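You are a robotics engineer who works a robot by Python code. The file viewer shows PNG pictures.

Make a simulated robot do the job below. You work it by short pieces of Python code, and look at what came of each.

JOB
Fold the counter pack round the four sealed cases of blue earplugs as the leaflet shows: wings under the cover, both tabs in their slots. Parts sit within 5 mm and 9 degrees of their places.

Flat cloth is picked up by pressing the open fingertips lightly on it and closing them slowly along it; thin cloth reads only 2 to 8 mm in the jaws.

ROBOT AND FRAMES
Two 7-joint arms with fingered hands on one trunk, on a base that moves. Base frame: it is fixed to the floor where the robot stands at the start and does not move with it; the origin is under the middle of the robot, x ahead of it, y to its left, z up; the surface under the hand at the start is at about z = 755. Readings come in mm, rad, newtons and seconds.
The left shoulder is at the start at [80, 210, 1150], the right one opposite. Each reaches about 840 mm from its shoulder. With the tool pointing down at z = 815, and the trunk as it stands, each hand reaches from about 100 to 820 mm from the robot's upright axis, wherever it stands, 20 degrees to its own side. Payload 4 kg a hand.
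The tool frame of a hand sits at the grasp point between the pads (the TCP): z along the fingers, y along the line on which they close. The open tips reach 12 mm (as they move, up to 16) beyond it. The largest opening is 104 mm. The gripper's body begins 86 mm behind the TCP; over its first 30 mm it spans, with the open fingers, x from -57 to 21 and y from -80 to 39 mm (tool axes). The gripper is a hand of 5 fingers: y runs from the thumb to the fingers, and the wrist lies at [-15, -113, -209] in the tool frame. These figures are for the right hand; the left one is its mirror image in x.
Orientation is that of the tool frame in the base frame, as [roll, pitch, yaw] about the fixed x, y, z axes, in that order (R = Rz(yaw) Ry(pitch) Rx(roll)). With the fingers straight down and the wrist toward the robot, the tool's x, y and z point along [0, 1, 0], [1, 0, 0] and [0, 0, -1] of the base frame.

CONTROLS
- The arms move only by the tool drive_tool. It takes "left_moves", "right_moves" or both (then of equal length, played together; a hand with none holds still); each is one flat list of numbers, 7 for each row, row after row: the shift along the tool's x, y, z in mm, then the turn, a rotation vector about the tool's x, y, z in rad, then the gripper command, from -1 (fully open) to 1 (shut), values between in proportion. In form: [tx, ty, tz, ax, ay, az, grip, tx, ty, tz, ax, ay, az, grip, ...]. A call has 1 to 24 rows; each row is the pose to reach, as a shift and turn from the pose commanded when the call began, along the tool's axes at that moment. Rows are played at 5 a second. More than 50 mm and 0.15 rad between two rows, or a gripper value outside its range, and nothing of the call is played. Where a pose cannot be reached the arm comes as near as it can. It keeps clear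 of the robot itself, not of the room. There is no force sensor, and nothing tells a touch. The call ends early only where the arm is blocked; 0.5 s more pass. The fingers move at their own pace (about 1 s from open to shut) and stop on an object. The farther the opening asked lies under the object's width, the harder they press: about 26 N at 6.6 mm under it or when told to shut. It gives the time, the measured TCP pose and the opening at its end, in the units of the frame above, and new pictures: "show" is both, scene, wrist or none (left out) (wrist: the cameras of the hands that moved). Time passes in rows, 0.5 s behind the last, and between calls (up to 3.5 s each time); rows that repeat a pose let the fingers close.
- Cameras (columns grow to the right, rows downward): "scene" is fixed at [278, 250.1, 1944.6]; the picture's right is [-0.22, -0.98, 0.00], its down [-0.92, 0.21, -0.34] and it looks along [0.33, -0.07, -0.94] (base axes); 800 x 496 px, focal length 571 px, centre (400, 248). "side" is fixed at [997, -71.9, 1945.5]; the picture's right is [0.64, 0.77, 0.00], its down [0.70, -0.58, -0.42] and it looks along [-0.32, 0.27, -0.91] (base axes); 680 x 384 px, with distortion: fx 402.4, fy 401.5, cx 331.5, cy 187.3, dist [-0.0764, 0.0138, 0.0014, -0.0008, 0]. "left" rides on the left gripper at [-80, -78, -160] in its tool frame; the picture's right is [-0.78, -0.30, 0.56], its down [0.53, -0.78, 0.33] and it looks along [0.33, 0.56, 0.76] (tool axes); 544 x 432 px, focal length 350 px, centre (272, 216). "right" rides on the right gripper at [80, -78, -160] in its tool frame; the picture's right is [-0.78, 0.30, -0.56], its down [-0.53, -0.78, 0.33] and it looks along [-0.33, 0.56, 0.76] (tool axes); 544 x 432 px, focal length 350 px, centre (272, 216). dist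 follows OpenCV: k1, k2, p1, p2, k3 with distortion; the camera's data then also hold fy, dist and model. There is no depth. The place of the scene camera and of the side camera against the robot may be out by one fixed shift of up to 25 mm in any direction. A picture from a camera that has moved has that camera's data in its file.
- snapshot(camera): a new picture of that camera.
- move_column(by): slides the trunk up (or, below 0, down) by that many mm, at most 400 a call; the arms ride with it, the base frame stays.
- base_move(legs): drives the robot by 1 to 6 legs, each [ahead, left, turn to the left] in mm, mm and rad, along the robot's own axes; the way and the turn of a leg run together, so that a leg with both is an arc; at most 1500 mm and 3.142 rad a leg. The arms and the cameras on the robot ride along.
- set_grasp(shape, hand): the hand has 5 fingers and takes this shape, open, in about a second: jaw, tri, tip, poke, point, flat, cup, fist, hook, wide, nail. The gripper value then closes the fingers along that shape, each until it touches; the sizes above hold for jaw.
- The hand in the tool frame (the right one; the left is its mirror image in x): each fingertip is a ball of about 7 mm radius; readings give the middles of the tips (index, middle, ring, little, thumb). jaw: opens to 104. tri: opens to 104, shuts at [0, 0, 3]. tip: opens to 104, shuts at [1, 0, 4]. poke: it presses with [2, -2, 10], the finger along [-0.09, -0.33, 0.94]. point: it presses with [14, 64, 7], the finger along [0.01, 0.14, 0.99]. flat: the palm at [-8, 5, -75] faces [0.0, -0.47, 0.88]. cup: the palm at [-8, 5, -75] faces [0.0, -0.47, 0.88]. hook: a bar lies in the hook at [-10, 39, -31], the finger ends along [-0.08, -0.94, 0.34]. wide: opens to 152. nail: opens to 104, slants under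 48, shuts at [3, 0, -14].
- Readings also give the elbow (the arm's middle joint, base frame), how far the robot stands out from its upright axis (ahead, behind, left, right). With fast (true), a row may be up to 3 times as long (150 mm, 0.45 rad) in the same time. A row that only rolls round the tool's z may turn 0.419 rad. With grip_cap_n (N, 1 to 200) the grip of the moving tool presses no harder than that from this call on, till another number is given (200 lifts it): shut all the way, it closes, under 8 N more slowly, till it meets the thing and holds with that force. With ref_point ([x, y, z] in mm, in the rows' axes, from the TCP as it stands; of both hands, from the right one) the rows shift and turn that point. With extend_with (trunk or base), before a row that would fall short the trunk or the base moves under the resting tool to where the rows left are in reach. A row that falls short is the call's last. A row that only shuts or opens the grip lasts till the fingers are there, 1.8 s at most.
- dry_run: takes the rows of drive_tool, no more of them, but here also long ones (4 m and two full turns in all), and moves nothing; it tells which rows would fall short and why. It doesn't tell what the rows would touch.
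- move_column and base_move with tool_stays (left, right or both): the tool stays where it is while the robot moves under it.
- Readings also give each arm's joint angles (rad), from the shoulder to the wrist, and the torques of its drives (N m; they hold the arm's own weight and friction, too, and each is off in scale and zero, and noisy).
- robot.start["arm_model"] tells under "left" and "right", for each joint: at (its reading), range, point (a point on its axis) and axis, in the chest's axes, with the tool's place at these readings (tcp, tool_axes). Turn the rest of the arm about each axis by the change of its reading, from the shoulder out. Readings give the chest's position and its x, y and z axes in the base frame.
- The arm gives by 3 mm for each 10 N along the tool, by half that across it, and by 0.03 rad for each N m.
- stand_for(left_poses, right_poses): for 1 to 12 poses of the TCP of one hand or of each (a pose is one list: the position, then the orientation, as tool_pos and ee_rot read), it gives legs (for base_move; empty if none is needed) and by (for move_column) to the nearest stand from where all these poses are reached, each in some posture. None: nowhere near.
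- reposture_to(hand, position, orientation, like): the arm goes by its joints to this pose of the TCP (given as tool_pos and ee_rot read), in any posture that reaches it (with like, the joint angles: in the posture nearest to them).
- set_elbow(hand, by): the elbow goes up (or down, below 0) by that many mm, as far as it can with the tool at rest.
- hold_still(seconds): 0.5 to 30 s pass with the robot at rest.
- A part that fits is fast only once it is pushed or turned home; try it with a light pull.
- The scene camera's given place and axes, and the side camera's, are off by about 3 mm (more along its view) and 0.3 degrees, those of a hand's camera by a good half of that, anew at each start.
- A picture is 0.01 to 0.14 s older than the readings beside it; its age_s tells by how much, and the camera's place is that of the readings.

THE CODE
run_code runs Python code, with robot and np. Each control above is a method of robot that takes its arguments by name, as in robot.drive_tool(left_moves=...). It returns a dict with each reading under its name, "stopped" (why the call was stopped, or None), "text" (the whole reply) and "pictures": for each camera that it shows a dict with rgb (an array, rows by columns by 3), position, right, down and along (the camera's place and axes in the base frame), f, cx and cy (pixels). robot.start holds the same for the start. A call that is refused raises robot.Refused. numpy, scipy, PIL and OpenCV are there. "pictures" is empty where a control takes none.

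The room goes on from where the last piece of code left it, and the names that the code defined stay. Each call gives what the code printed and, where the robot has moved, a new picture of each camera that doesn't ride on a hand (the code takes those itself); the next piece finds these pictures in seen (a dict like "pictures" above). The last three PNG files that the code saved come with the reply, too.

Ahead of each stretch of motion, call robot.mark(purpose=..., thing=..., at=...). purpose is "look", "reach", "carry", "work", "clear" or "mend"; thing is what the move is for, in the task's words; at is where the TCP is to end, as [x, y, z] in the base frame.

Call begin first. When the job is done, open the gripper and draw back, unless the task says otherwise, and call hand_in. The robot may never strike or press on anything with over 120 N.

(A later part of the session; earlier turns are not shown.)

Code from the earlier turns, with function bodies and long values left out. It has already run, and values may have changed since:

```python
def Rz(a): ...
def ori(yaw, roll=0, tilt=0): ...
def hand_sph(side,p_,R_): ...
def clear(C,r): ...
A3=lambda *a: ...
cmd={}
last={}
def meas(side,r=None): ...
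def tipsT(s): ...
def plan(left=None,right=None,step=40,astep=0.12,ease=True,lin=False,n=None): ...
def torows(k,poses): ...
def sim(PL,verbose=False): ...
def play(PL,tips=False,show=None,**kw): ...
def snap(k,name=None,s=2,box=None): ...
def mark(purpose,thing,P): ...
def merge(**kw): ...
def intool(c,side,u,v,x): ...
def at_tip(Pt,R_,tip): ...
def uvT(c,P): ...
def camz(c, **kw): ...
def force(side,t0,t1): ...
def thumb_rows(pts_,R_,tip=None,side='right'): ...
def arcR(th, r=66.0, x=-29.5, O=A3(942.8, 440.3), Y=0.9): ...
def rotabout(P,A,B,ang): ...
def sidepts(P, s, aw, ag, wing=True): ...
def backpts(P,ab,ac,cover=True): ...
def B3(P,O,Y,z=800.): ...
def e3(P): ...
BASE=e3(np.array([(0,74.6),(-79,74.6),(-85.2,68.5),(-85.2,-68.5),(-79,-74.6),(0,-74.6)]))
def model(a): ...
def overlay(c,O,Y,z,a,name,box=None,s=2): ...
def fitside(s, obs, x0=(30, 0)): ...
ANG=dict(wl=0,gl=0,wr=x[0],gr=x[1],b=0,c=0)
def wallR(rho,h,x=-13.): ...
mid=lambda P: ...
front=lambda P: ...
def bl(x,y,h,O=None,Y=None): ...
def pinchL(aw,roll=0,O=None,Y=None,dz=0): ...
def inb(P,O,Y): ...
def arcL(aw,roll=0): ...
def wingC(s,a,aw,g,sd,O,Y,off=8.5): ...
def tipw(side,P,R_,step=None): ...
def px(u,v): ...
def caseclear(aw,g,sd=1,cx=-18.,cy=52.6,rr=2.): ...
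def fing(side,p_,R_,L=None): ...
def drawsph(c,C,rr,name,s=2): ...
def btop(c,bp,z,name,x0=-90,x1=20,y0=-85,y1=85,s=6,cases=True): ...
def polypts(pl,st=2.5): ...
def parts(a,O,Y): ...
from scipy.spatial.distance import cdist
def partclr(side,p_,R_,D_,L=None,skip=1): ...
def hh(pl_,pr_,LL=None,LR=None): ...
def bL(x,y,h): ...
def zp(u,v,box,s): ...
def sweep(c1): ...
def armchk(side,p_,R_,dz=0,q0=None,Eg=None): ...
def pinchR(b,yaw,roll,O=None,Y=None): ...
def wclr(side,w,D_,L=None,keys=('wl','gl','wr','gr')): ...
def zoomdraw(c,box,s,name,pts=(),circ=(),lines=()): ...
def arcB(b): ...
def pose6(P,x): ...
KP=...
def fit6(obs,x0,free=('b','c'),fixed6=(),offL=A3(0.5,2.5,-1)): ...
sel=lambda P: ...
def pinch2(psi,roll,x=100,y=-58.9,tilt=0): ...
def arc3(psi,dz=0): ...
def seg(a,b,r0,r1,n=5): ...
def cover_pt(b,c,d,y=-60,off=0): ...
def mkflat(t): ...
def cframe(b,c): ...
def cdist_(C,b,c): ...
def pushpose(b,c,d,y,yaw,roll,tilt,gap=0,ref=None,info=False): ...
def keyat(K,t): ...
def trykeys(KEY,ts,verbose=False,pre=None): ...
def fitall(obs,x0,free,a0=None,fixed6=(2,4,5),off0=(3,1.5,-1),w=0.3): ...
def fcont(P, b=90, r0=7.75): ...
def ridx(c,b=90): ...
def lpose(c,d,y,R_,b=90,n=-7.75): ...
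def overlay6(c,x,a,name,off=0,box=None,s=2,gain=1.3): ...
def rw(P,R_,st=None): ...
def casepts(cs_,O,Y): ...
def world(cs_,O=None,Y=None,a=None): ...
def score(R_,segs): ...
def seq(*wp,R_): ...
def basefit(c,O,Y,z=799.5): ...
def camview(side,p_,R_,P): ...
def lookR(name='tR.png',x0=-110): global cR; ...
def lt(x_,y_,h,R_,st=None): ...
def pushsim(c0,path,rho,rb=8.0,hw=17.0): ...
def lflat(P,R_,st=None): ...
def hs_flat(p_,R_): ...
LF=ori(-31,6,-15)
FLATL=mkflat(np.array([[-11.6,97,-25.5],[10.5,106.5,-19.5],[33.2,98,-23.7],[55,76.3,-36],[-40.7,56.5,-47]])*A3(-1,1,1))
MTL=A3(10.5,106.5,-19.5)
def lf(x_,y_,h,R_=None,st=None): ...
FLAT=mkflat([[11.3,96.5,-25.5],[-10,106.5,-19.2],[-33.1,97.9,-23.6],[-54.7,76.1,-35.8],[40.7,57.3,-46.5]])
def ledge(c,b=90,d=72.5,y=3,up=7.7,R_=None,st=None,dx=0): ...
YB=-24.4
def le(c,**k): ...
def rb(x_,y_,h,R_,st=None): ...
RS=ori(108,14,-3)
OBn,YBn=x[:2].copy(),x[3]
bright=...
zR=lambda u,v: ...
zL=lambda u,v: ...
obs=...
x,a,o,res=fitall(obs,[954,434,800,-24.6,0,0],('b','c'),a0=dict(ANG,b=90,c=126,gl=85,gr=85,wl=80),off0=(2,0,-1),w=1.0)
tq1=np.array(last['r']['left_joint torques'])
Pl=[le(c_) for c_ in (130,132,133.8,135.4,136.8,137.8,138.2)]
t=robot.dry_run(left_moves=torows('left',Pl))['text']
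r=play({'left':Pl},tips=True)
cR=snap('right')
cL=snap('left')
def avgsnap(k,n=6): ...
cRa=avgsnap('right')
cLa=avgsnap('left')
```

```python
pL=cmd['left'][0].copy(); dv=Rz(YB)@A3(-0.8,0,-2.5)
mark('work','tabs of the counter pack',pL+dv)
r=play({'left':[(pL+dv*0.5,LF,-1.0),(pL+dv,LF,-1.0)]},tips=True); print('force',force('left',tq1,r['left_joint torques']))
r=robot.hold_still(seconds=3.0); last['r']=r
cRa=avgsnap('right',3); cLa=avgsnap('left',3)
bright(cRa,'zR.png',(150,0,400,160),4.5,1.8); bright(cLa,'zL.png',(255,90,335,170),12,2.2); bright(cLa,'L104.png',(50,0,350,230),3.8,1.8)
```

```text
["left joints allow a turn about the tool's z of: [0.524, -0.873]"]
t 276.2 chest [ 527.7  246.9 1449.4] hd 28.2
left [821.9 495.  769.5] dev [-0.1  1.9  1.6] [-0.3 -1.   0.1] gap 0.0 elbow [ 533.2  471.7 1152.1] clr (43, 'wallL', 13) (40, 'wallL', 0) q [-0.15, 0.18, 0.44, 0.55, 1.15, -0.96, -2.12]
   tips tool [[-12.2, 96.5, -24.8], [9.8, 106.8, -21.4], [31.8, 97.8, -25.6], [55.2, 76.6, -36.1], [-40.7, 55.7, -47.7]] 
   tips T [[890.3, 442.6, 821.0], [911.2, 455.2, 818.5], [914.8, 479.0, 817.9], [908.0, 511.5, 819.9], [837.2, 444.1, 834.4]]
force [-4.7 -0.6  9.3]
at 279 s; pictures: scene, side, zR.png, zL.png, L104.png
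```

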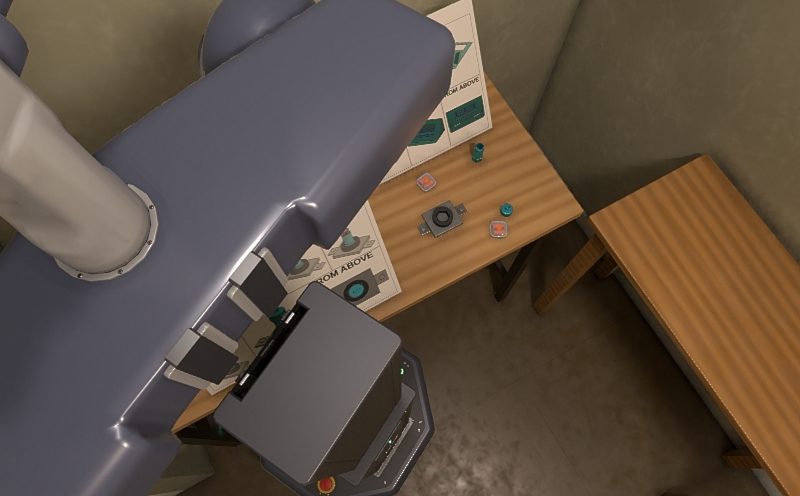

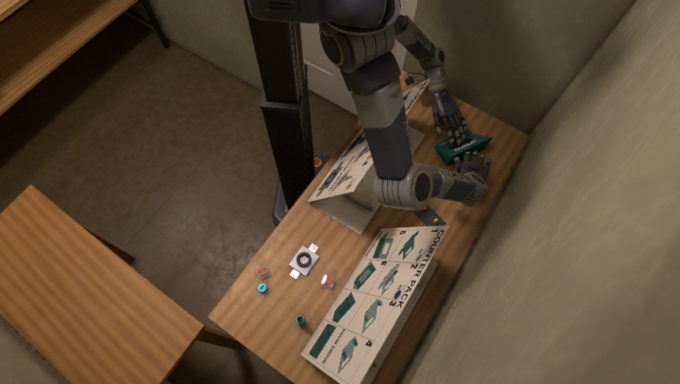

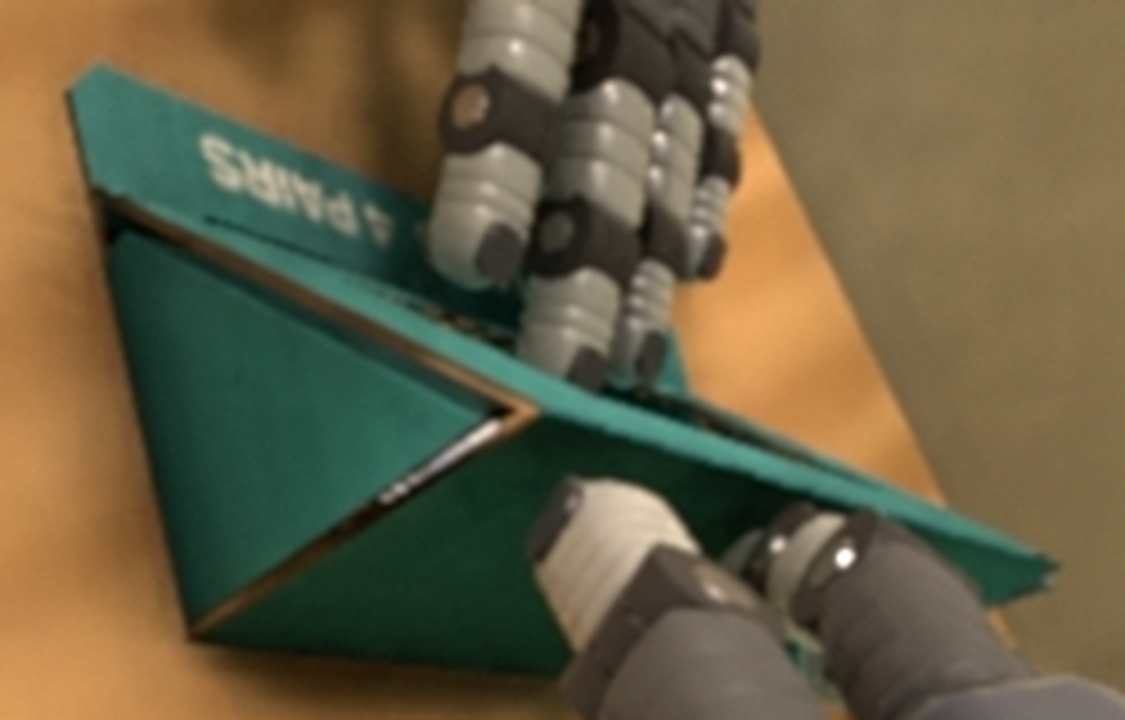

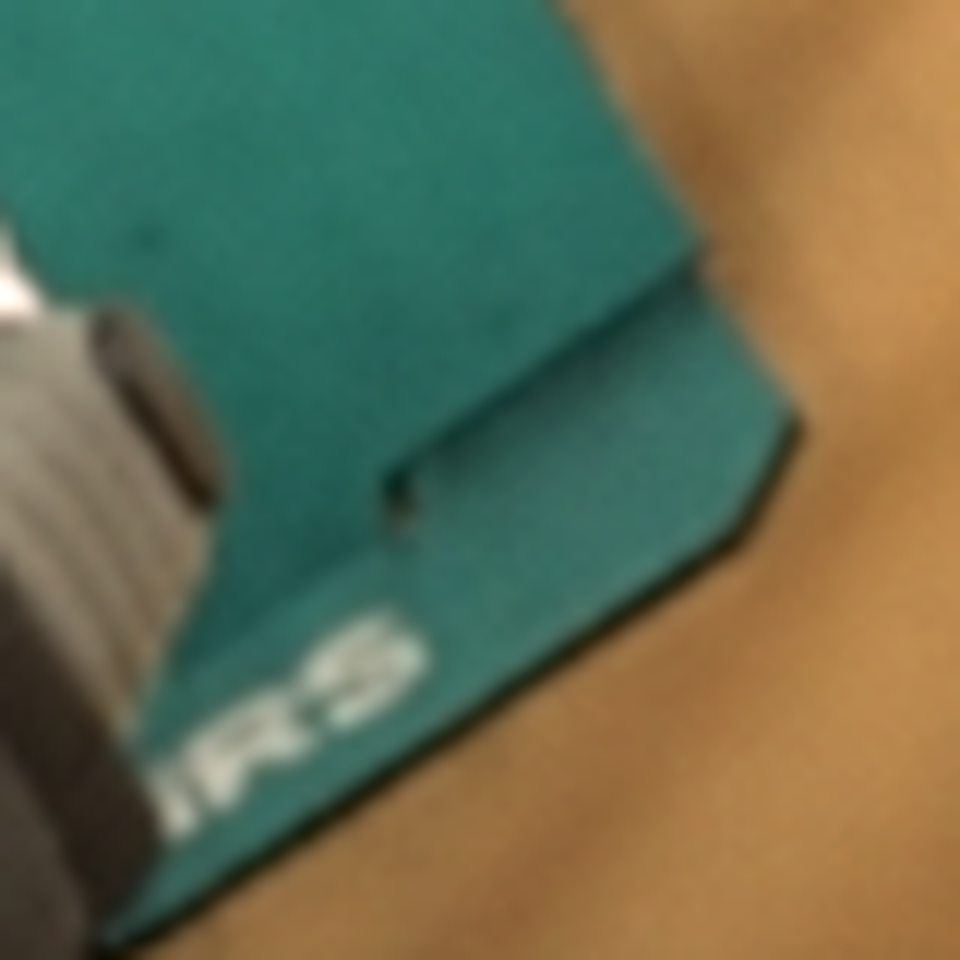

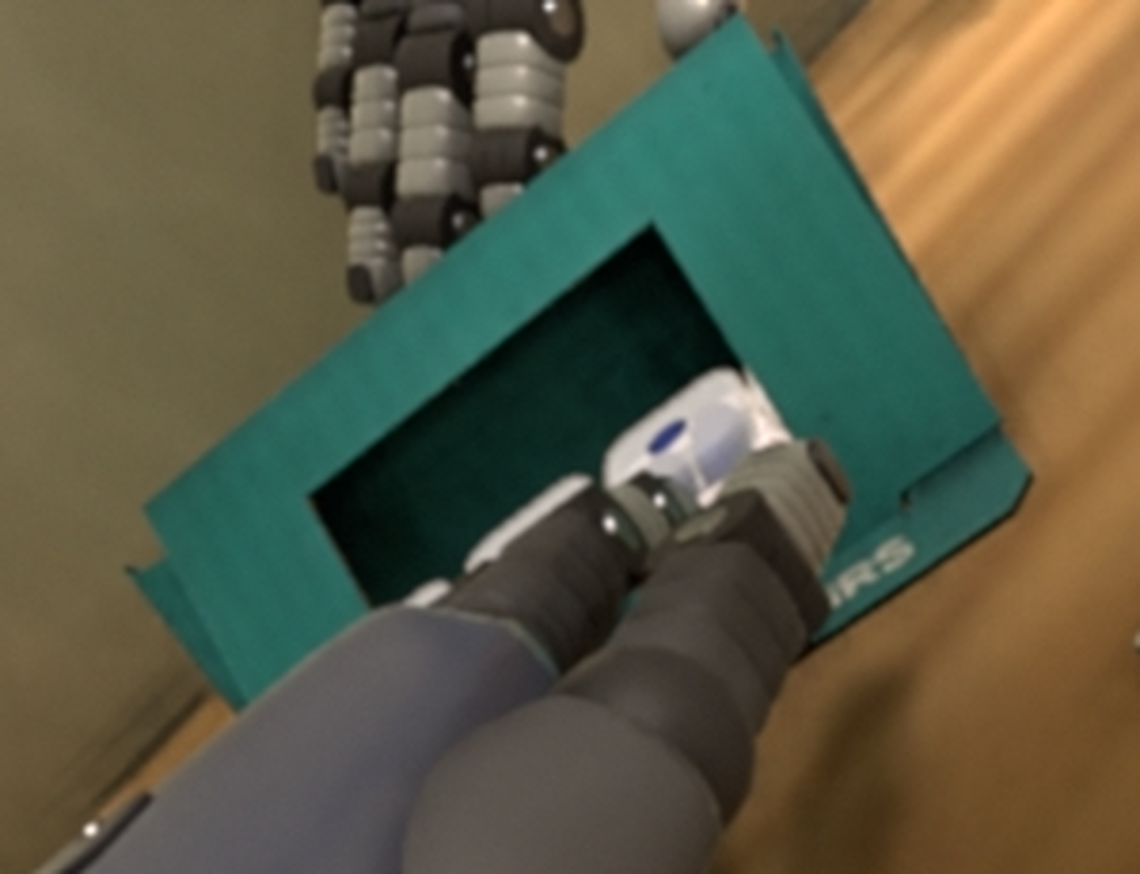

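```python
f_=basefit(cRa,A3(955.5,430),-29,800); print(f_); OB,YB=f_[0],f_[1]
pL=cmd['left'][0].copy(); pR=cmd['right'][0].copy(); ex=Rz(YB)@A3(1,0,0); ez=A3(0,0,1)
Pr=[(pR+ex*s_,RS,-1.0) for s_ in (2,4,5.5,6.5)]
Pl=[(pL+ex*a_+ez*h_,LF,-1.0) for a_,h_ in ((0,0),(-0.5,1),(-1,2.5),(-1.5,4),(-2,6),(-3,8.5),(-4.5,11))]
PL=merge(left=(0,Pl),right=(0,Pr))
mark('clear','cover of the counter pack',Pl[-1][0])
r=play(PL,tips=True)
cRa=avgsnap('right',3); cLa=avgsnap('left',3)
bright(cRa,'zR.png',(150,0,400,160),4.5,1.8); bright(cLa,'zL.png',(255,90,335,170),12,2.2); bright(cLa,'L105.png',(50,0,350,230),3.8,1.8)
```

```text
(array([953.9, 431. ]), -28.83, (25, 0.08))
["left joints allow a turn about the tool's z of: [0.873, -0.698]", "right joints allow a turn about the tool's z of: [2.443, -2.094]"]
t 281.1 chest [ 529.5  246.9 1448.8] hd 28.2
left [819.4 497.3 780. ] dev [1.3 2.  1.1] [0.1 0.1 0.1] gap 0.0 elbow [ 525.6  469.9 1148.1] clr (42, 'wallL', 13) (39, 'wallL', 0) q [-0.18, 0.14, 0.42, 0.65, 1.13, -0.96, -2.04]
   tips tool [[-12.2, 96.5, -24.8], [11.0, 103.9, -17.7], [32.1, 98.2, -23.9], [55.2, 76.6, -36.1], [-40.7, 55.7, -47.7]] 
   tips T [[888.8, 444.6, 829.9], [908.5, 458.9, 822.6], [914.0, 480.8, 825.0], [906.4, 513.6, 828.8], [836.0, 446.0, 844.3]]
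right [1005.6  326.   826.4] dev [-1.6  2.3 -0.1] [ 0.1 -0.   0.2] gap 0.0 elbow [ 878.     9.4 1226.1] clr (37, 'C', 11) (50, 'wallB', 0) q [0.85, 0.71, -1.95, 0.82, 2.18, -0.5, -2.07]
   tips tool [[12.0, 95.8, -24.9], [-9.7, 107.0, -18.8], [-33.1, 97.9, -23.6], [-54.7, 76.1, -35.8], [40.7, 57.3, -46.5]] 
   tips T [[959.3, 410.2, 852.8], [977.2, 427.9, 852.7], [1000.6, 425.5, 862.6], [1024.8, 409.6, 878.4], [940.1, 362.7, 864.7]]
at 281 s; pictures: scene, side, zR.png, zL.png, L105.png
```

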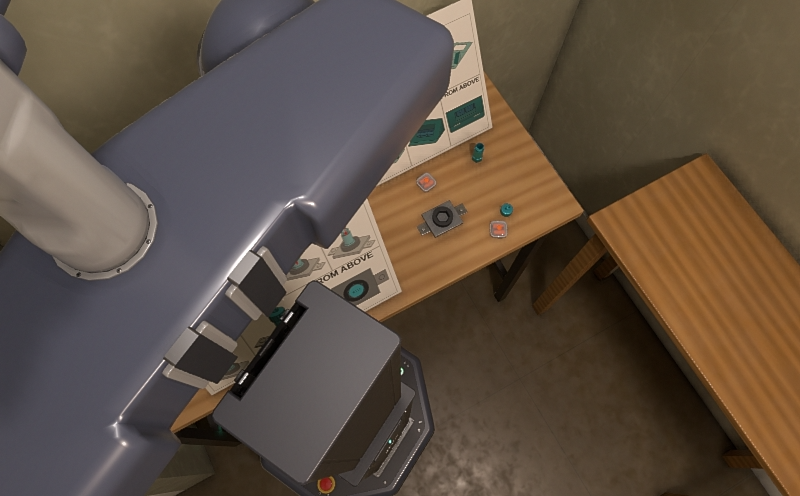

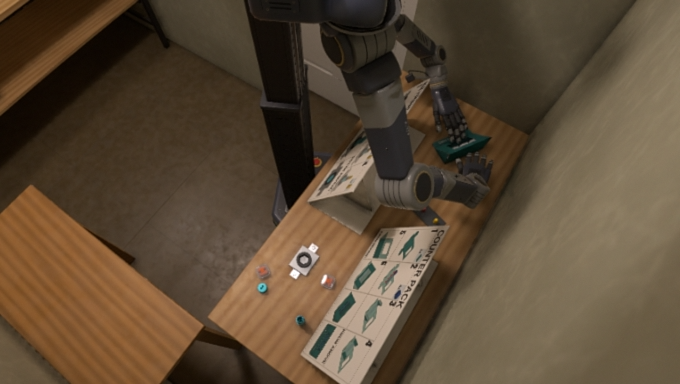

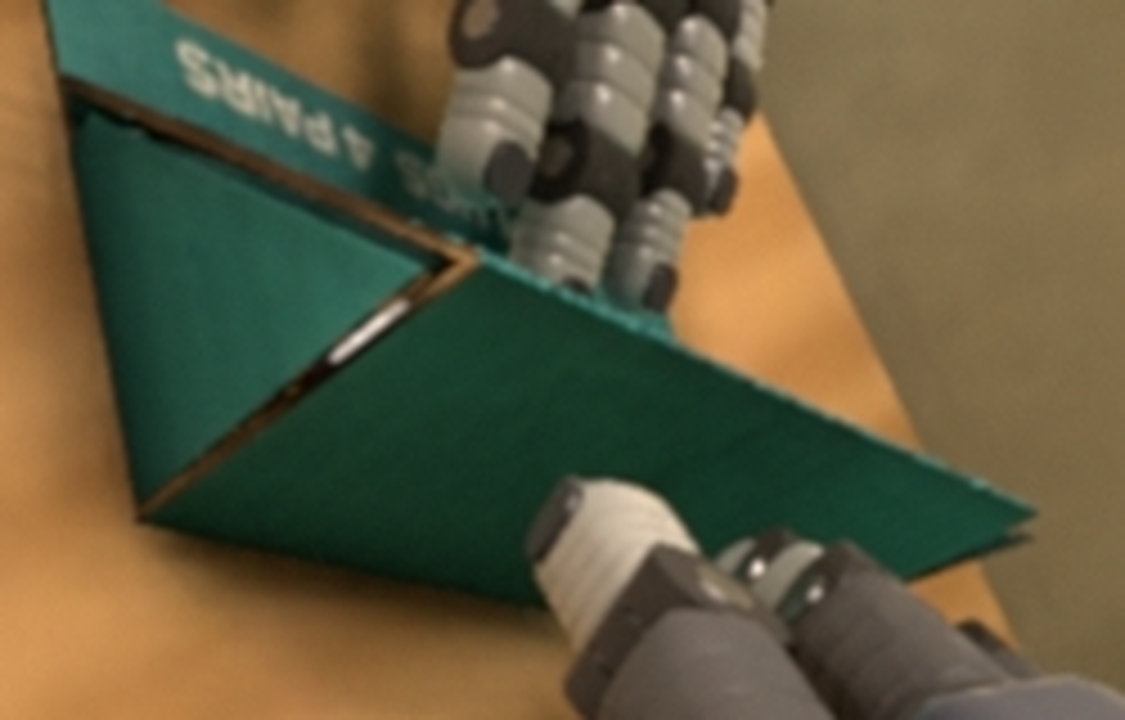

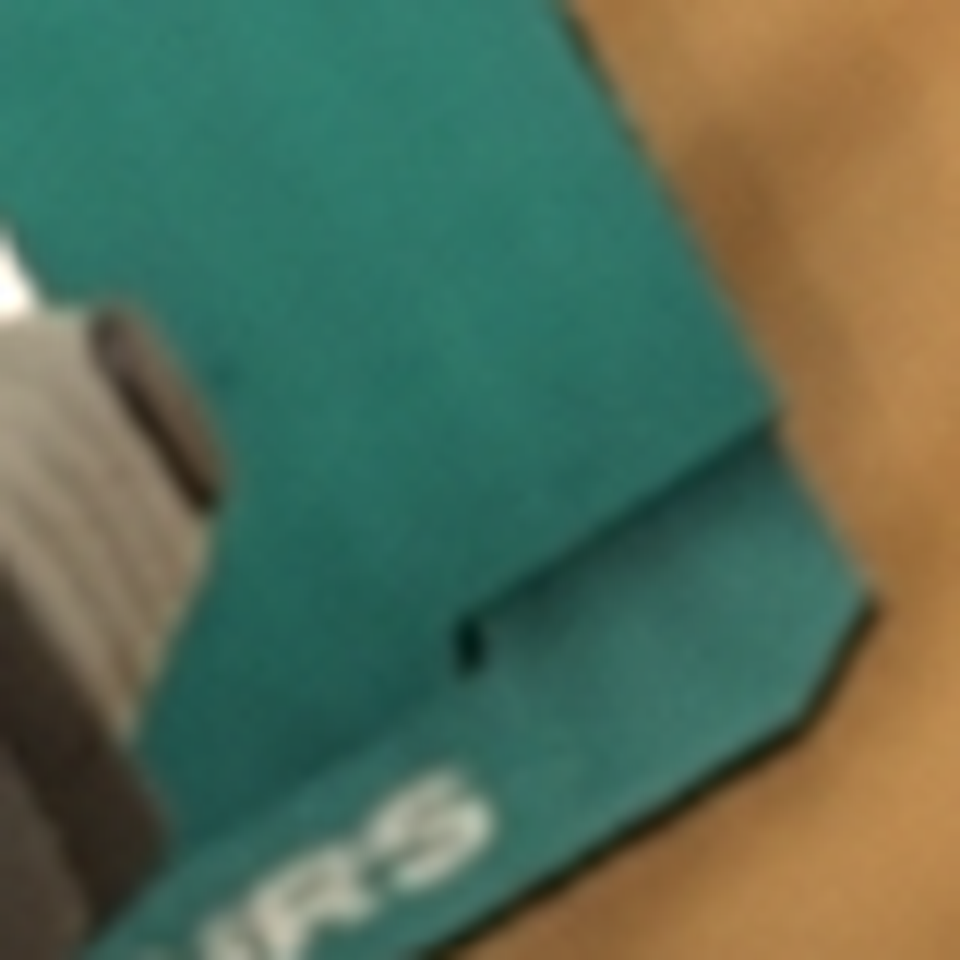

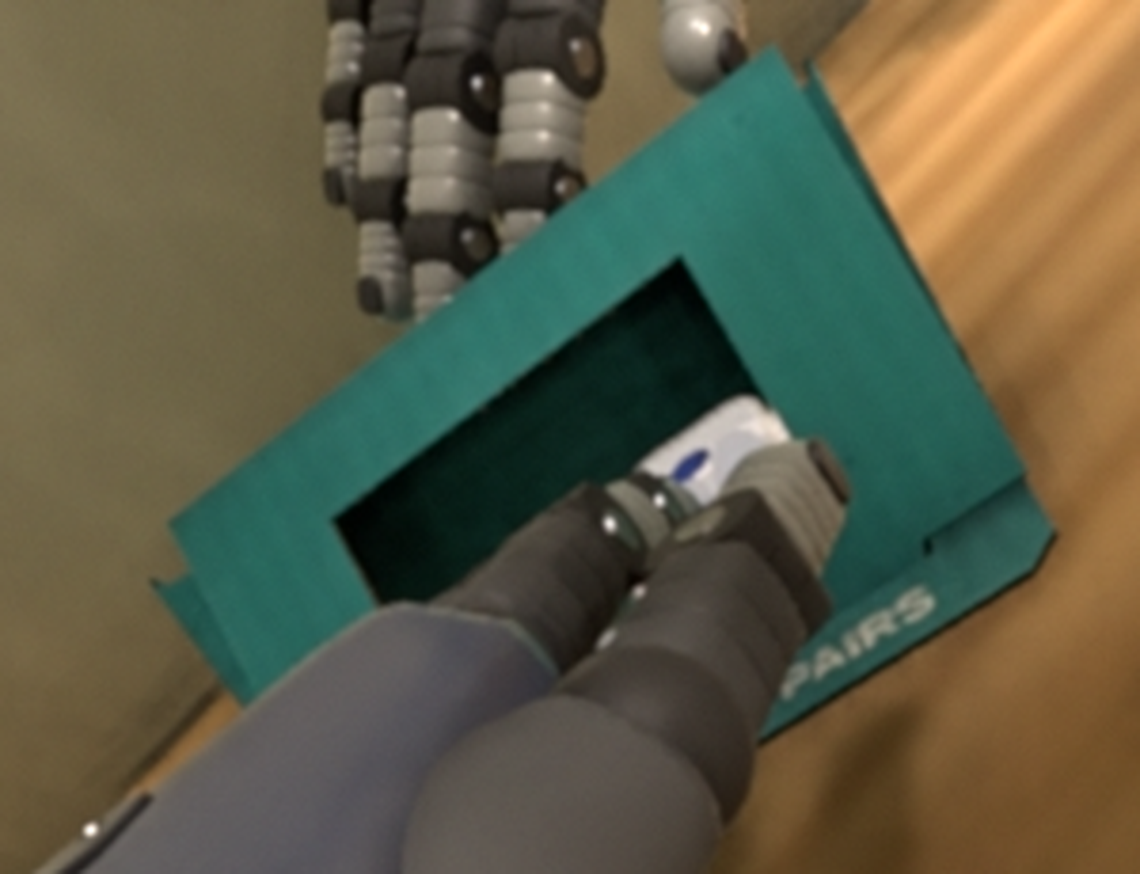

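```python
zL2=lambda u,v:(50+u/3.8-0.5,v/3.8-0.5)
obs=[('R',cRa,'hR',zR(140,519)),('R',cRa,'tR',zR(480,255)),('R',cRa,'tL',zR(1040,515)),('R',cRa,'cR',zR(62,77)),('R',cRa,'rtop',zR(428,269)),('R',cRa,'ltop',zR(1036,537)),
('L',cLa,'cR',zL2(1026,474)),('L',cLa,'wnR',zL2(681,257)),('L',cLa,'wnL',zL2(332,518)),('L',cLa,'bFR2',zL2(1056,533)),('L',cLa,'bFR1',zL2(1035,570)),('L',cLa,'tR',zL2(776,45)),('L',cLa,'tL',zL2(169,525)),('L',cLa,'ltop',zL2(150,579)),('L',cLa,'rtop',zL2(812,59))]
x,a,o,res=fitall(obs,[948,432,800,-30,0,0],('b','c','wr','wl'),a0=dict(ANG,b=90,c=134,gl=95,gr=92,wl=78,wr=85),fixed6=(),off0=(2,1.5,-2),w=1.0); print(x,a,o,res)
x,a,o,res=fitall(obs,[948,432,800,-30,0,0],('b','c','wr','wl'),a0=dict(ANG,b=90,c=134,gl=95,gr=92,wl=78,wr=85),off0=(2,1.5,-2),w=1.0); print(x,a,o,res)
overlay6(cRa,x,a,'ovR.png',box=(150,0,400,160),s=4.5,gain=1.8); overlay6(cLa,x,a,'ovL.png',o,box=(50,0,350,230),s=3.8,gain=1.8)
OB,YB=x[:2].copy(),x[3]
C,rr=fing('left',*meas('left'),FLATL); D_=parts(a,OB,YB); print([inb(C[i],OB,YB) for i in (0,14,28,42)],C[[0,14,28,42],2],np.round((cdist(C,D_['c']).min(1)-rr-0.75)[[0,1,14,15,16,17,28,29,30,42]],1))
```

```text
[947.5 430.2 801.  -31.4   0.2  -0.9] {'wl': 76.6, 'gl': 95, 'wr': 86.3, 'gr': 92, 'b': 90.6, 'c': 133.7} [ 3.6  2.  -0.6] [0.3 1.  0.3 0.3 0.8 0.6 1.3 1.8 1.4 1.  0.2 0.6 1.8 0.2 1. ]
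[946.8 431.4 800.  -31.5   0.    0. ] {'wl': 77.0, 'gl': 95, 'wr': 86.2, 'gr': 92, 'b': 90.9, 'c': 134.2} [2.7 1.5 0.4] [1.4 1.1 0.8 0.5 0.8 1.5 1.7 1.7 2.1 1.2 0.2 0.7 1.1 0.3 0.9]
[array([-56. , -18.3]), array([-44.9,   3.1]), array([-53.9,  26.1]), array([-77.6,  48.8])] [830.6 825.1 824.6 828.7] [12.6 15.2  9.5  8.6 10.7 14.7  6.6  9.5 14.  22. ]
at 281 s; pictures: ovR.png, ovL.png
```

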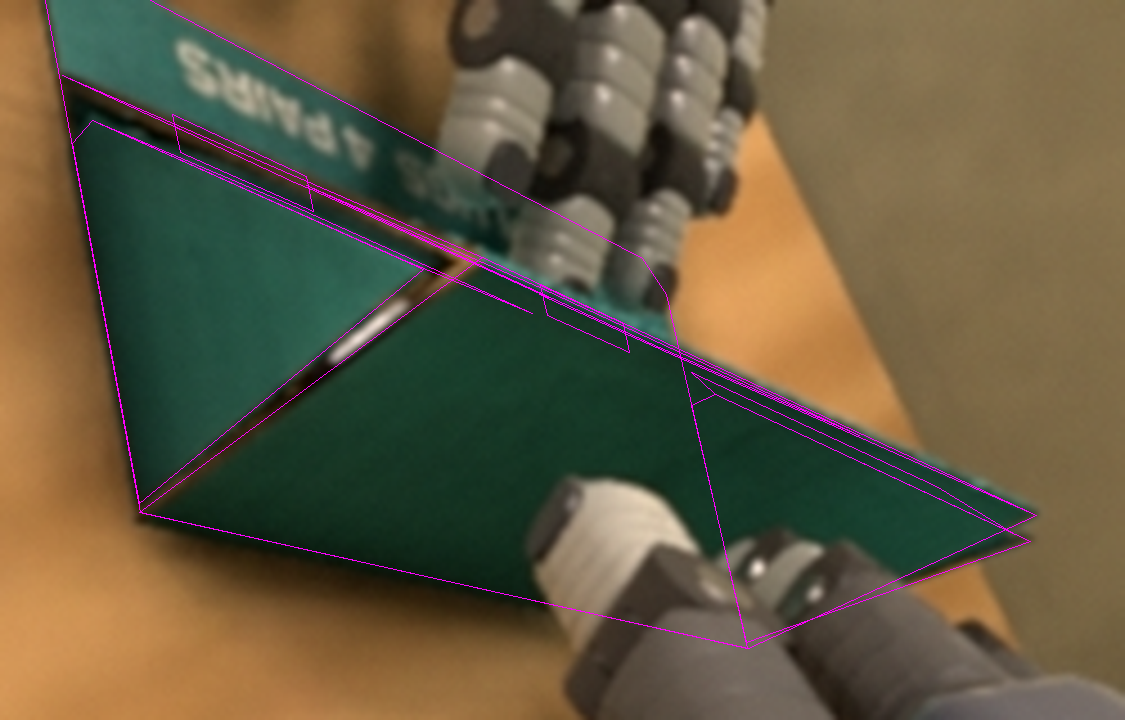

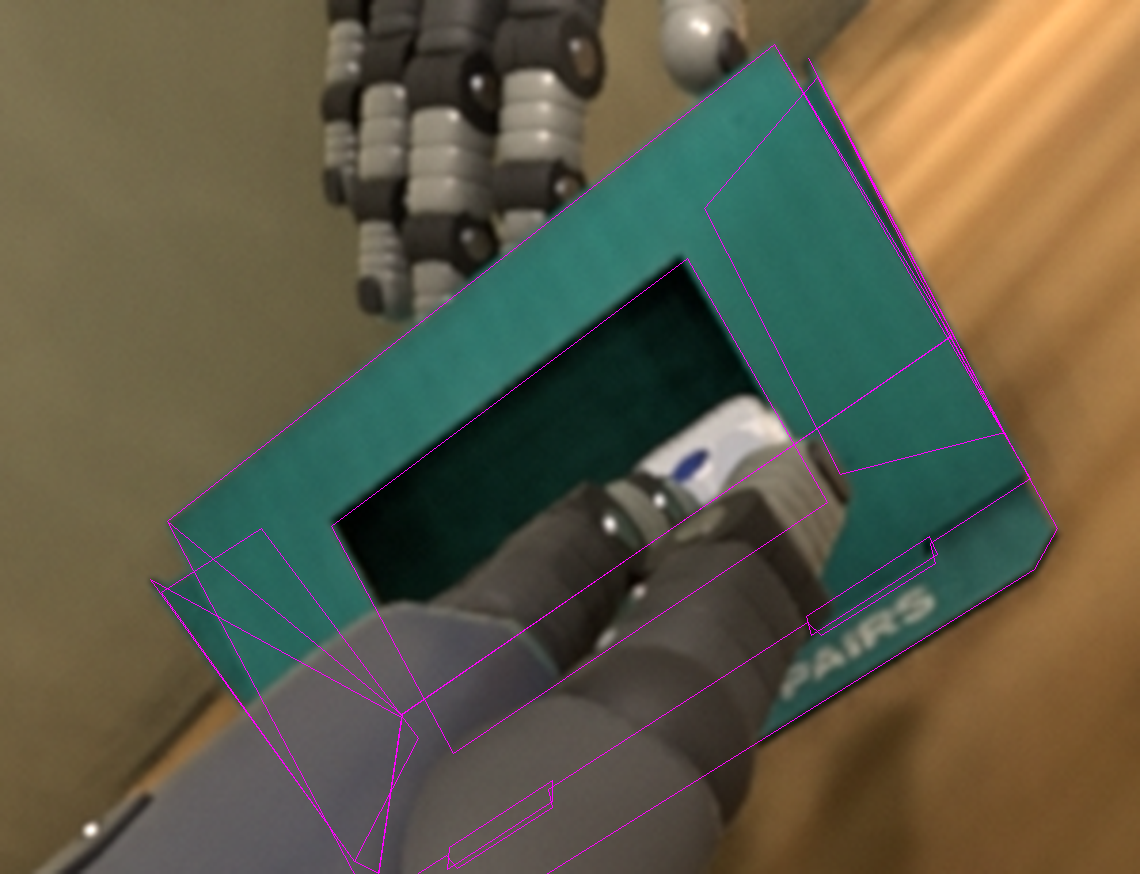

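```python
ANG.update(b=90.5,c=134,wl=77,wr=86,gl=95,gr=89); OB=A3(947,431); YB=-31.5
def packpush(O,Y,y0,dY,rho=65,n=40):
    X=O+Rz(Y)[:2,:2]@A3(-22,0); out=[]
    for i in range(n+1):
        Oi=X+Rz(Y)[:2,:2]@A3(22,0); out.append((Oi.copy(),Y))
        dth=np.radians(dY/n); X=X+Rz(Y)[:2,:2]@A3(-dth*rho**2/y0,0); Y+=dY/n
    return out
tr=packpush(OB,YB,62,28); print(tr[-1])
def rpush(f,R_,gap=0,y0=62,h=55):
    O_,Y_=tr[int(round(f*40))]; return rw(bl(7.75+gap,y0,h,O_,Y_),R_)
for o0,o1 in (((93,-3,2),(98,-3,2)),((95,0,0),(104,-3,0)),((95,4,0),(108,0,0)),((100,8,0),(115,2,0)),((104,12,-2),(122,12,-2))):
    L_=[];z=[]
    for f in (0,0.25,0.5,0.75,1):
        R_=ori(*(A3(*o0)*(1-f)+A3(*o1)*f)); w=rpush(f,R_); L_.append(w); O_,Y_=tr[int(round(f*40))]; D_=parts(ANG,O_,Y_)
        C,rr=fing('right',*w[:2],FLAT); d=np.minimum(cdist(C,D_['c']).min(1),cdist(C,D_['b']).min(1))-rr-0.75
        z.append((round(d[54:].min(),1),round(d[2:14].min(),1),round(d[14:54].min(),1),clear(*hand_sph('right',*w[:2]))[:2]))
    print(o0,o1,z); sim({'right':L_}); print(robot.dry_run(right_moves=torows('right',L_))['text'][:100].split('\n')[0])
```

```text
(array([918.8, 451.3]), -3.500000000000022)
(93, -3, 2) (98, -3, 2) [(np.float64(8.0), np.float64(6.8), np.float64(13.4), (28, 'wallB')), (np.float64(6.7), np.float64(6.0), np.float64(14.9), (35, 'wallB')), (np.float64(6.9), np.float64(5.1), np.float64(16.3), (45, 'wallB')), (np.float64(8.3), np.float64(4.1), np.float64(17.7), (55, 'wallB')), (np.float64(10.6), np.float64(3.1), np.float64(19.0), (66, 'wallB'))]
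sim right 5 rows arm (30, 'wallB', 13, 0) hand (28, 'wallB', 0, 0) err 0.0 elbow [ 928.2  113.5 1256.3] [0.35, 0.85, -2.04, 0.73, 2.26, -0.42, -1.36]
every row is in reach
(95, 0, 0) (104, -3, 0) [(np.float64(6.1), np.float64(7.0), np.float64(13.2), (30, 'wallB')), (np.float64(4.9), np.float64(6.3), np.float64(14.3), (31, 'wallB')), (np.float64(4.6), np.float64(5.7), np.float64(15.4), (35, 'wallB')), (np.float64(5.3), np.float64(5.0), np.float64(16.5), (39, 'wallB')), (np.float64(6.9), np.float64(4.2), np.float64(17.6), (44, 'wallB'))]
sim right 5 rows arm (32, 'wallB', 13, 0) hand (30, 'wallB', 0, 0) err 0.0 elbow [ 917.2  124.  1244.8] [0.29, 0.8, -1.89, 0.57, 2.31, -0.58, -1.6]
every row is in reach
(95, 4, 0) (108, 0, 0) [(np.float64(3.7), np.float64(6.6), np.float64(13.6), (42, 'wallB')), (np.float64(2.9), np.float64(6.2), np.float64(14.4), (40, 'wallB')), (np.float64(2.8), np.float64(5.7), np.float64(15.3), (39, 'wallB')), (np.float64(3.4), np.float64(5.1), np.float64(16.1), (39, 'wallB')), (np.float64(4.6), np.float64(4.6), np.float64(17.0), (40, 'wallB'))]
sim right 5 rows arm (41, 'wallB', 13, 2) hand (39, 'wallB', 0, 2) err 0.1 elbow [ 917.7  129.  1246. ] [0.27, 0.81, -1.88, 0.55, 2.32, -0.59, -1.69]
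every row is in reach
(100, 8, 0) (115, 2, 0) [(np.float64(4.4), np.float64(7.0), np.float64(12.5), (37, 'wallB')), (np.float64(3.2), np.float64(6.7), np.float64(13.3), (31, 'wallB')), (np.float64(2.4), np.float64(6.3), np.float64(14.1), (27, 'wallB')), (np.float64(2.3), np.float64(6.0), np.float64(14.7), (24, 'wallB')), (np.float64(2.8), np.float64(5.6), np.float64(15.4), (23, 'wallB'))]
sim right 5 rows arm (25, 'wallB', 13, 4) hand (23, 'wallB', 0, 4) err 0.0 elbow [ 912.9  149.8 1245. ] [0.17, 0.81, -1.78, 0.4, 2.34, -0.71, -1.86]
every row is in reach
(104, 12, -2) (122, 12, -2) [(np.float64(5.5), np.float64(7.4), np.float64(11.7), (34, 'wallB')), (np.float64(3.4), np.float64(7.0), np.float64(12.3), (30, 'wallB')), (np.float64(1.3), np.float64(6.7), np.float64(13.0), (27, 'wallB')), (np.float64(-0.6), np.float64(6.3), np.float64(13.7), (26, 'wallB')), (np.float64(-2.3), np.float64(5.9), np.float64(14.3), (26, 'wallB'))]
sim right 5 rows arm (28, 'wallB', 13, 3) hand (26, 'wallB', 0, 3) err 0.0 elbow [ 905.   141.9 1235.3] [0.19, 0.77, -1.68, 0.4, 2.33, -0.68, -2.14]
every row is in reach
at 281 s; pictures: scene, side
```

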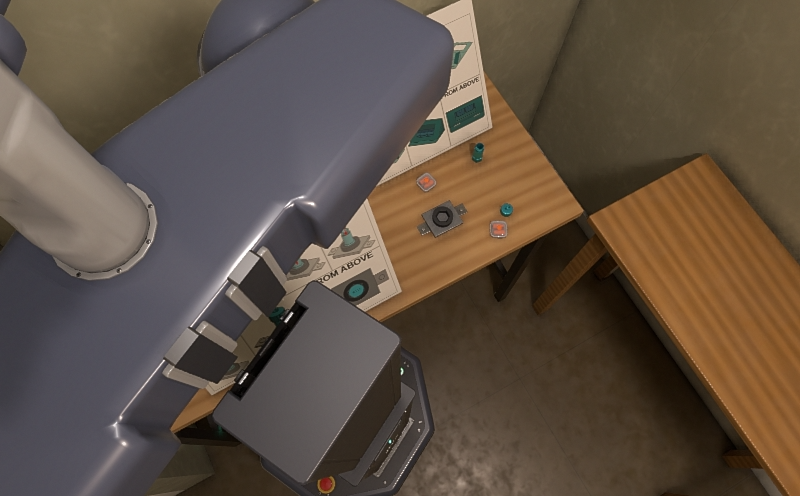

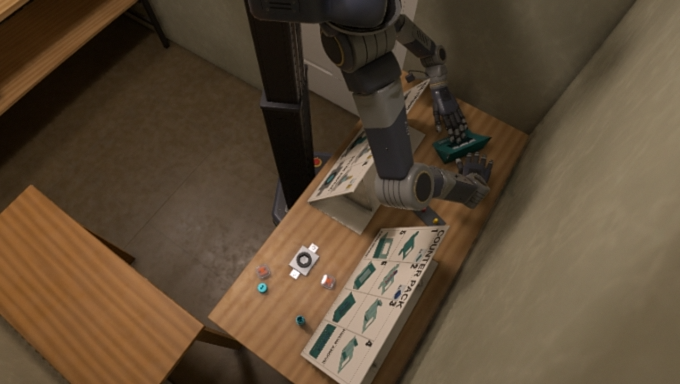

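```python
R0_=ori(93,-2,2); R1_=ori(96,-3,2); LS=ori(-22,-2,-13)
m0=cmd['left'][0]+LF@MTL
Pl=plan(left=[lflat(m0+A3(-14,8,14),LF,12),lflat(A3(860,490,860),ori(-27,2,-14),22),lflat(A3(835,520,868),LS,22)],n=9)['left']
Pr=plan(right=[rb(24,15,54,ori(101,7,-1),20),rb(20,52,54,ori(95,0,1),20),rpush(0,R0_,gap=5,h=53)[:3]+(10,)],n=9)['right']
PL={'left':Pl,'right':Pr}; D_=parts(ANG,OB,YB); D_.pop('base')
z=[(min([v[0] for v in partclr('left',l[0],l[1],D_,FLATL,0).values()]+[15]),min([v[0] for v in partclr('right',q[0],q[1],D_,FLAT,0).values()]+[15]),hh(l,q,FLATL,FLAT)[0],clear(*hs_flat(*l[:2]))[0],clear(*hand_sph('right',*q[:2]))[0]) for l,q in zip(Pl,Pr)]; print(z)
sim(PL); t=robot.dry_run(**{k+'_moves':torows(k,v) for k,v in PL.items()})['text']; print(t[:30])
Z=np.array(z)
if t.startswith('every') and Z[:,:2].min()>=5 and Z[:,2].min()>20 and Z[:,3:].min()>22:
    mark('mend','counter pack',Pr[-1][0])
    r=play(PL,tips=True)
    cRa=avgsnap('right',2); cLa=avgsnap('left',3)
    bright(cRa,'R106.png',None,2,1.4); bright(cLa,'L106.png',(100,20,400,260),3.8,1.8)
```

```text
[(8, 15, 63, 39, 48), (14, 15, 67, 37, 45), (15, 15, 73, 33, 42), (15, 15, 85, 31, 36), (15, 15, 99, 32, 29), (15, 14, 110, 34, 25), (15, 11, 120, 35, 25), (15, 8, 130, 36, 25), (15, 6, 138, 37, 26)]
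sim left 9 rows arm (32, 'wallL', 13, 3) hand (31, 'wallL', 0, 3) err 0.0 elbow [ 418.7  430.3 1161.8] [-0.13, -0.24, 0.4, 1.17, 1.23, -0.9, -1.92]
sim right 9 rows arm (27, 'wallB', 13, 5) hand (25, 'wallB', 0, 5) err 0.0 elbow [ 926.2   90.  1253.5] [0.45, 0.84, -1.98, 0.65, 2.28, -0.48, -1.46]
every row is in reach
left fin
["left joints allow a turn about the tool's z of: [1.92, -1.047]", "right joints allow a turn about the tool's z of: [0.524, -0.524]"]
t 283.8 chest [ 529.2  247.4 1448.8] hd 28.2
left [739.  547.8 825. ] dev [-0.2 -0.3  0.3] [-0.2 -0.3 -0.3] gap 0.0 elbow [ 417.2  435.2 1162. ] clr (38, 'wallL', 13) (36, 'wallL', 0) q [-0.21, -0.25, 0.44, 1.17, 1.26, -0.88, -1.93]
   tips tool [[-12.2, 96.5, -24.8], [11.0, 105.6, -19.5], [32.1, 98.2, -23.9], [55.2, 76.6, -36.1], [-40.7, 55.7, -47.7]] 
   tips T [[815.8, 502.3, 871.0], [833.8, 520.2, 868.6], [834.0, 542.8, 871.9], [820.4, 572.9, 879.5], [763.3, 492.2, 882.9]]
right [1005.1  379.2  831.1] dev [-0.7 -1.4  0.6] [-0.1 -0.2  0.2] gap 0.0 elbow [ 923.7   85.3 1254.8] clr (30, 'wallB', 13) (28, 'wallB', 0) q [0.46, 0.84, -1.99, 0.67, 2.27, -0.47, -1.45]
   tips tool [[12.0, 95.8, -24.9], [-9.7, 107.0, -18.8], [-33.1, 97.9, -23.6], [-54.7, 76.1, -35.8], [40.7, 57.3, -46.5]] 
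   tips T [[988.5, 475.1, 852.7], [1009.4, 487.2, 845.6], [1033.4, 479.6, 850.0], [1056.5, 459.5, 862.3], [962.6, 436.0, 876.7]]
at 284 s; pictures: scene, side, R106.png, L106.png
```

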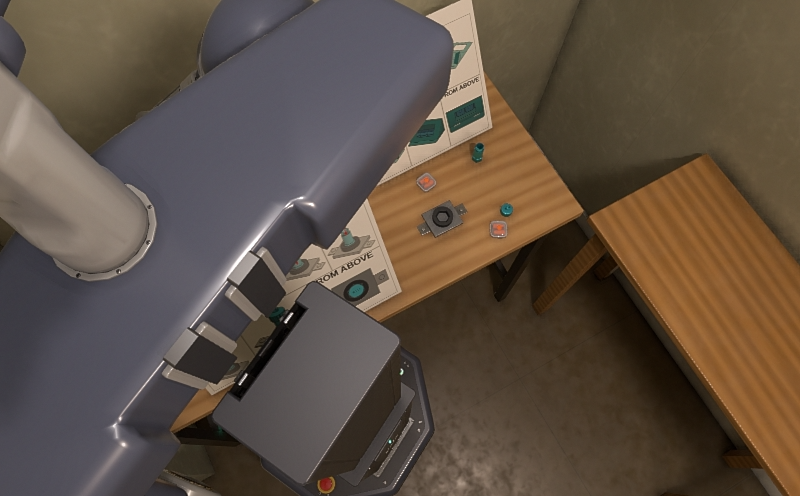

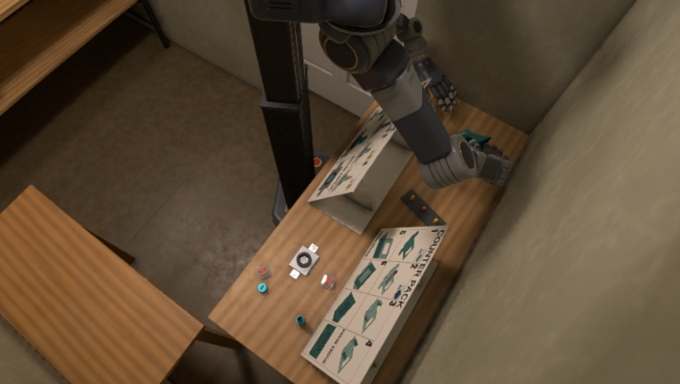

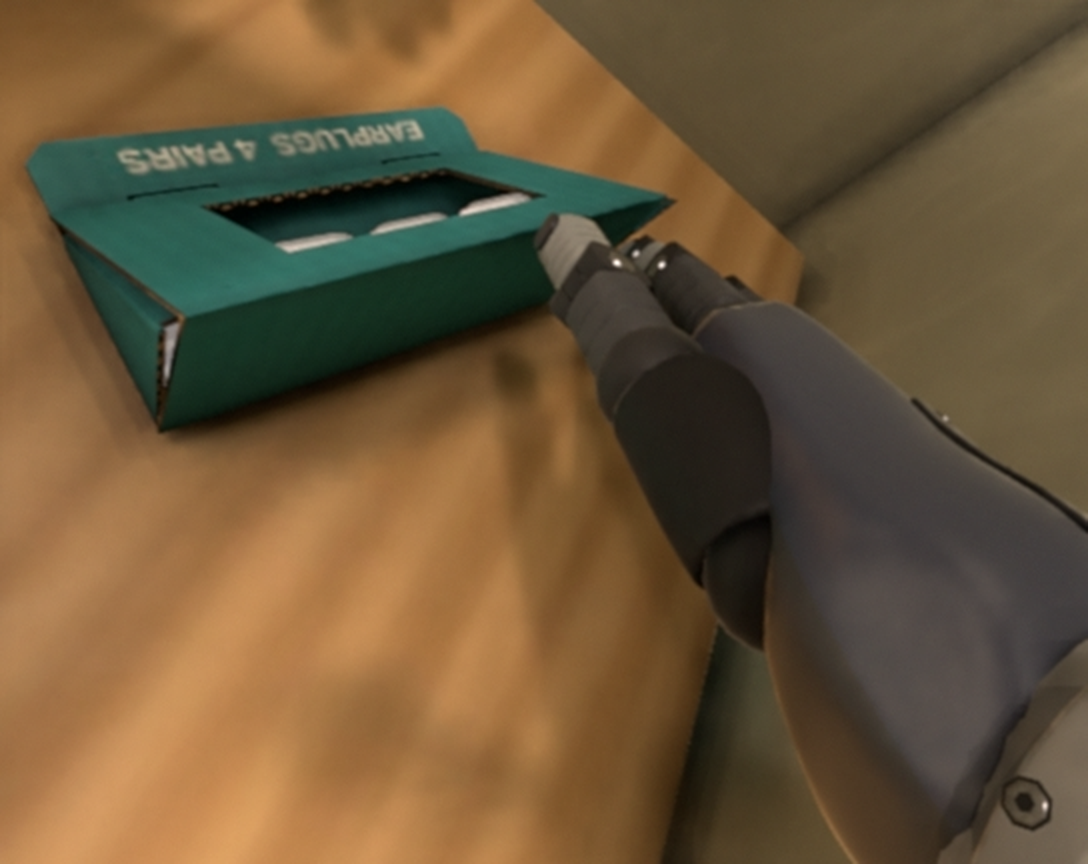

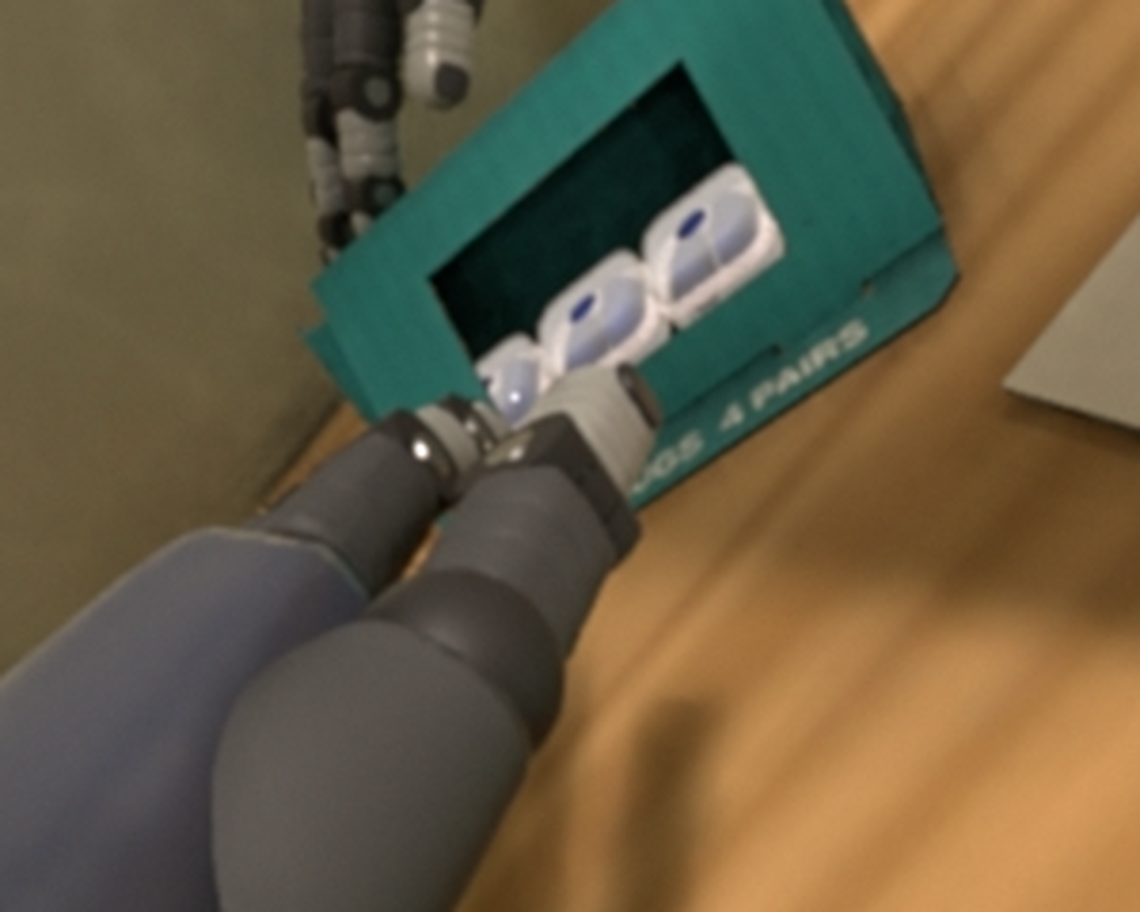

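```python
f_=basefit(cRa,OB,YB,800); print(f_,inb(tipsT('right')[0],f_[0],f_[1])); OB,YB=f_[0],f_[1]
tr=packpush(OB,YB,59,24)
fs=(0,0.05,0.15,0.3,0.47,0.64,0.8,0.92,0.98,1.0)
Pr=[rpush(f,ori(93+3*f,-2-f,2),gap=(1.5 if f==0 else 0),y0=59.5,h=53) for f in fs]
sim({'right':Pr}); print(min(hh(cmd['left'],q,FLATL,FLAT)[0] for q in Pr),tr[-1])
t=robot.dry_run(right_moves=torows('right',Pr))['text']; print(t[:30])
if t.startswith('every'):
    mark('mend','counter pack',Pr[-1][0])
    r=play({'right':Pr},tips=True)
    cRa=avgsnap('right',2); cLa=avgsnap('left',3)
    bright(cRa,'R107.png',None,2,1.4); bright(cLa,'L107.png',(100,20,400,260),3.8,1.8)
```

```text
(array([945.2, 432.9]), -31.39, (54, 0.09)) [15.1 58.6]
sim right 10 rows arm (35, 'wallB', 13, 0) hand (33, 'wallB', 0, 0) err 0.0 elbow [ 927.7  109.5 1255.8] [0.37, 0.84, -2.05, 0.74, 2.26, -0.39, -1.33]
78 (array([920.2, 451.6]), -7.38999999999997)
every row is in reach
right fi
["right joints allow a turn about the tool's z of: [0.349, -0.524]"]
t 286.6 chest [ 529.1  247.4 1449.3] hd 28.2
right [955.2 413.9 830.3] dev [-0.4  0.1 -0. ] [0.2 0.1 0.2] gap 0.0 elbow [ 924.4  109.9 1255.4] clr (71, 'wallB', 13) (67, 'wallB', 0) q [0.38, 0.84, -2.06, 0.75, 2.26, -0.39, -1.35]
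   tips tool [[12.0, 95.8, -24.9], [-9.7, 107.0, -18.8], [-33.1, 97.9, -23.6], [-54.7, 76.1, -35.8], [40.7, 57.3, -46.5]] 
   tips T [[934.1, 508.7, 852.8], [954.1, 521.9, 845.2], [978.6, 515.6, 849.0], [1003.0, 496.7, 860.7], [910.9, 468.2, 877.1]]
at 287 s; pictures: scene, side, R107.png, L107.png
```

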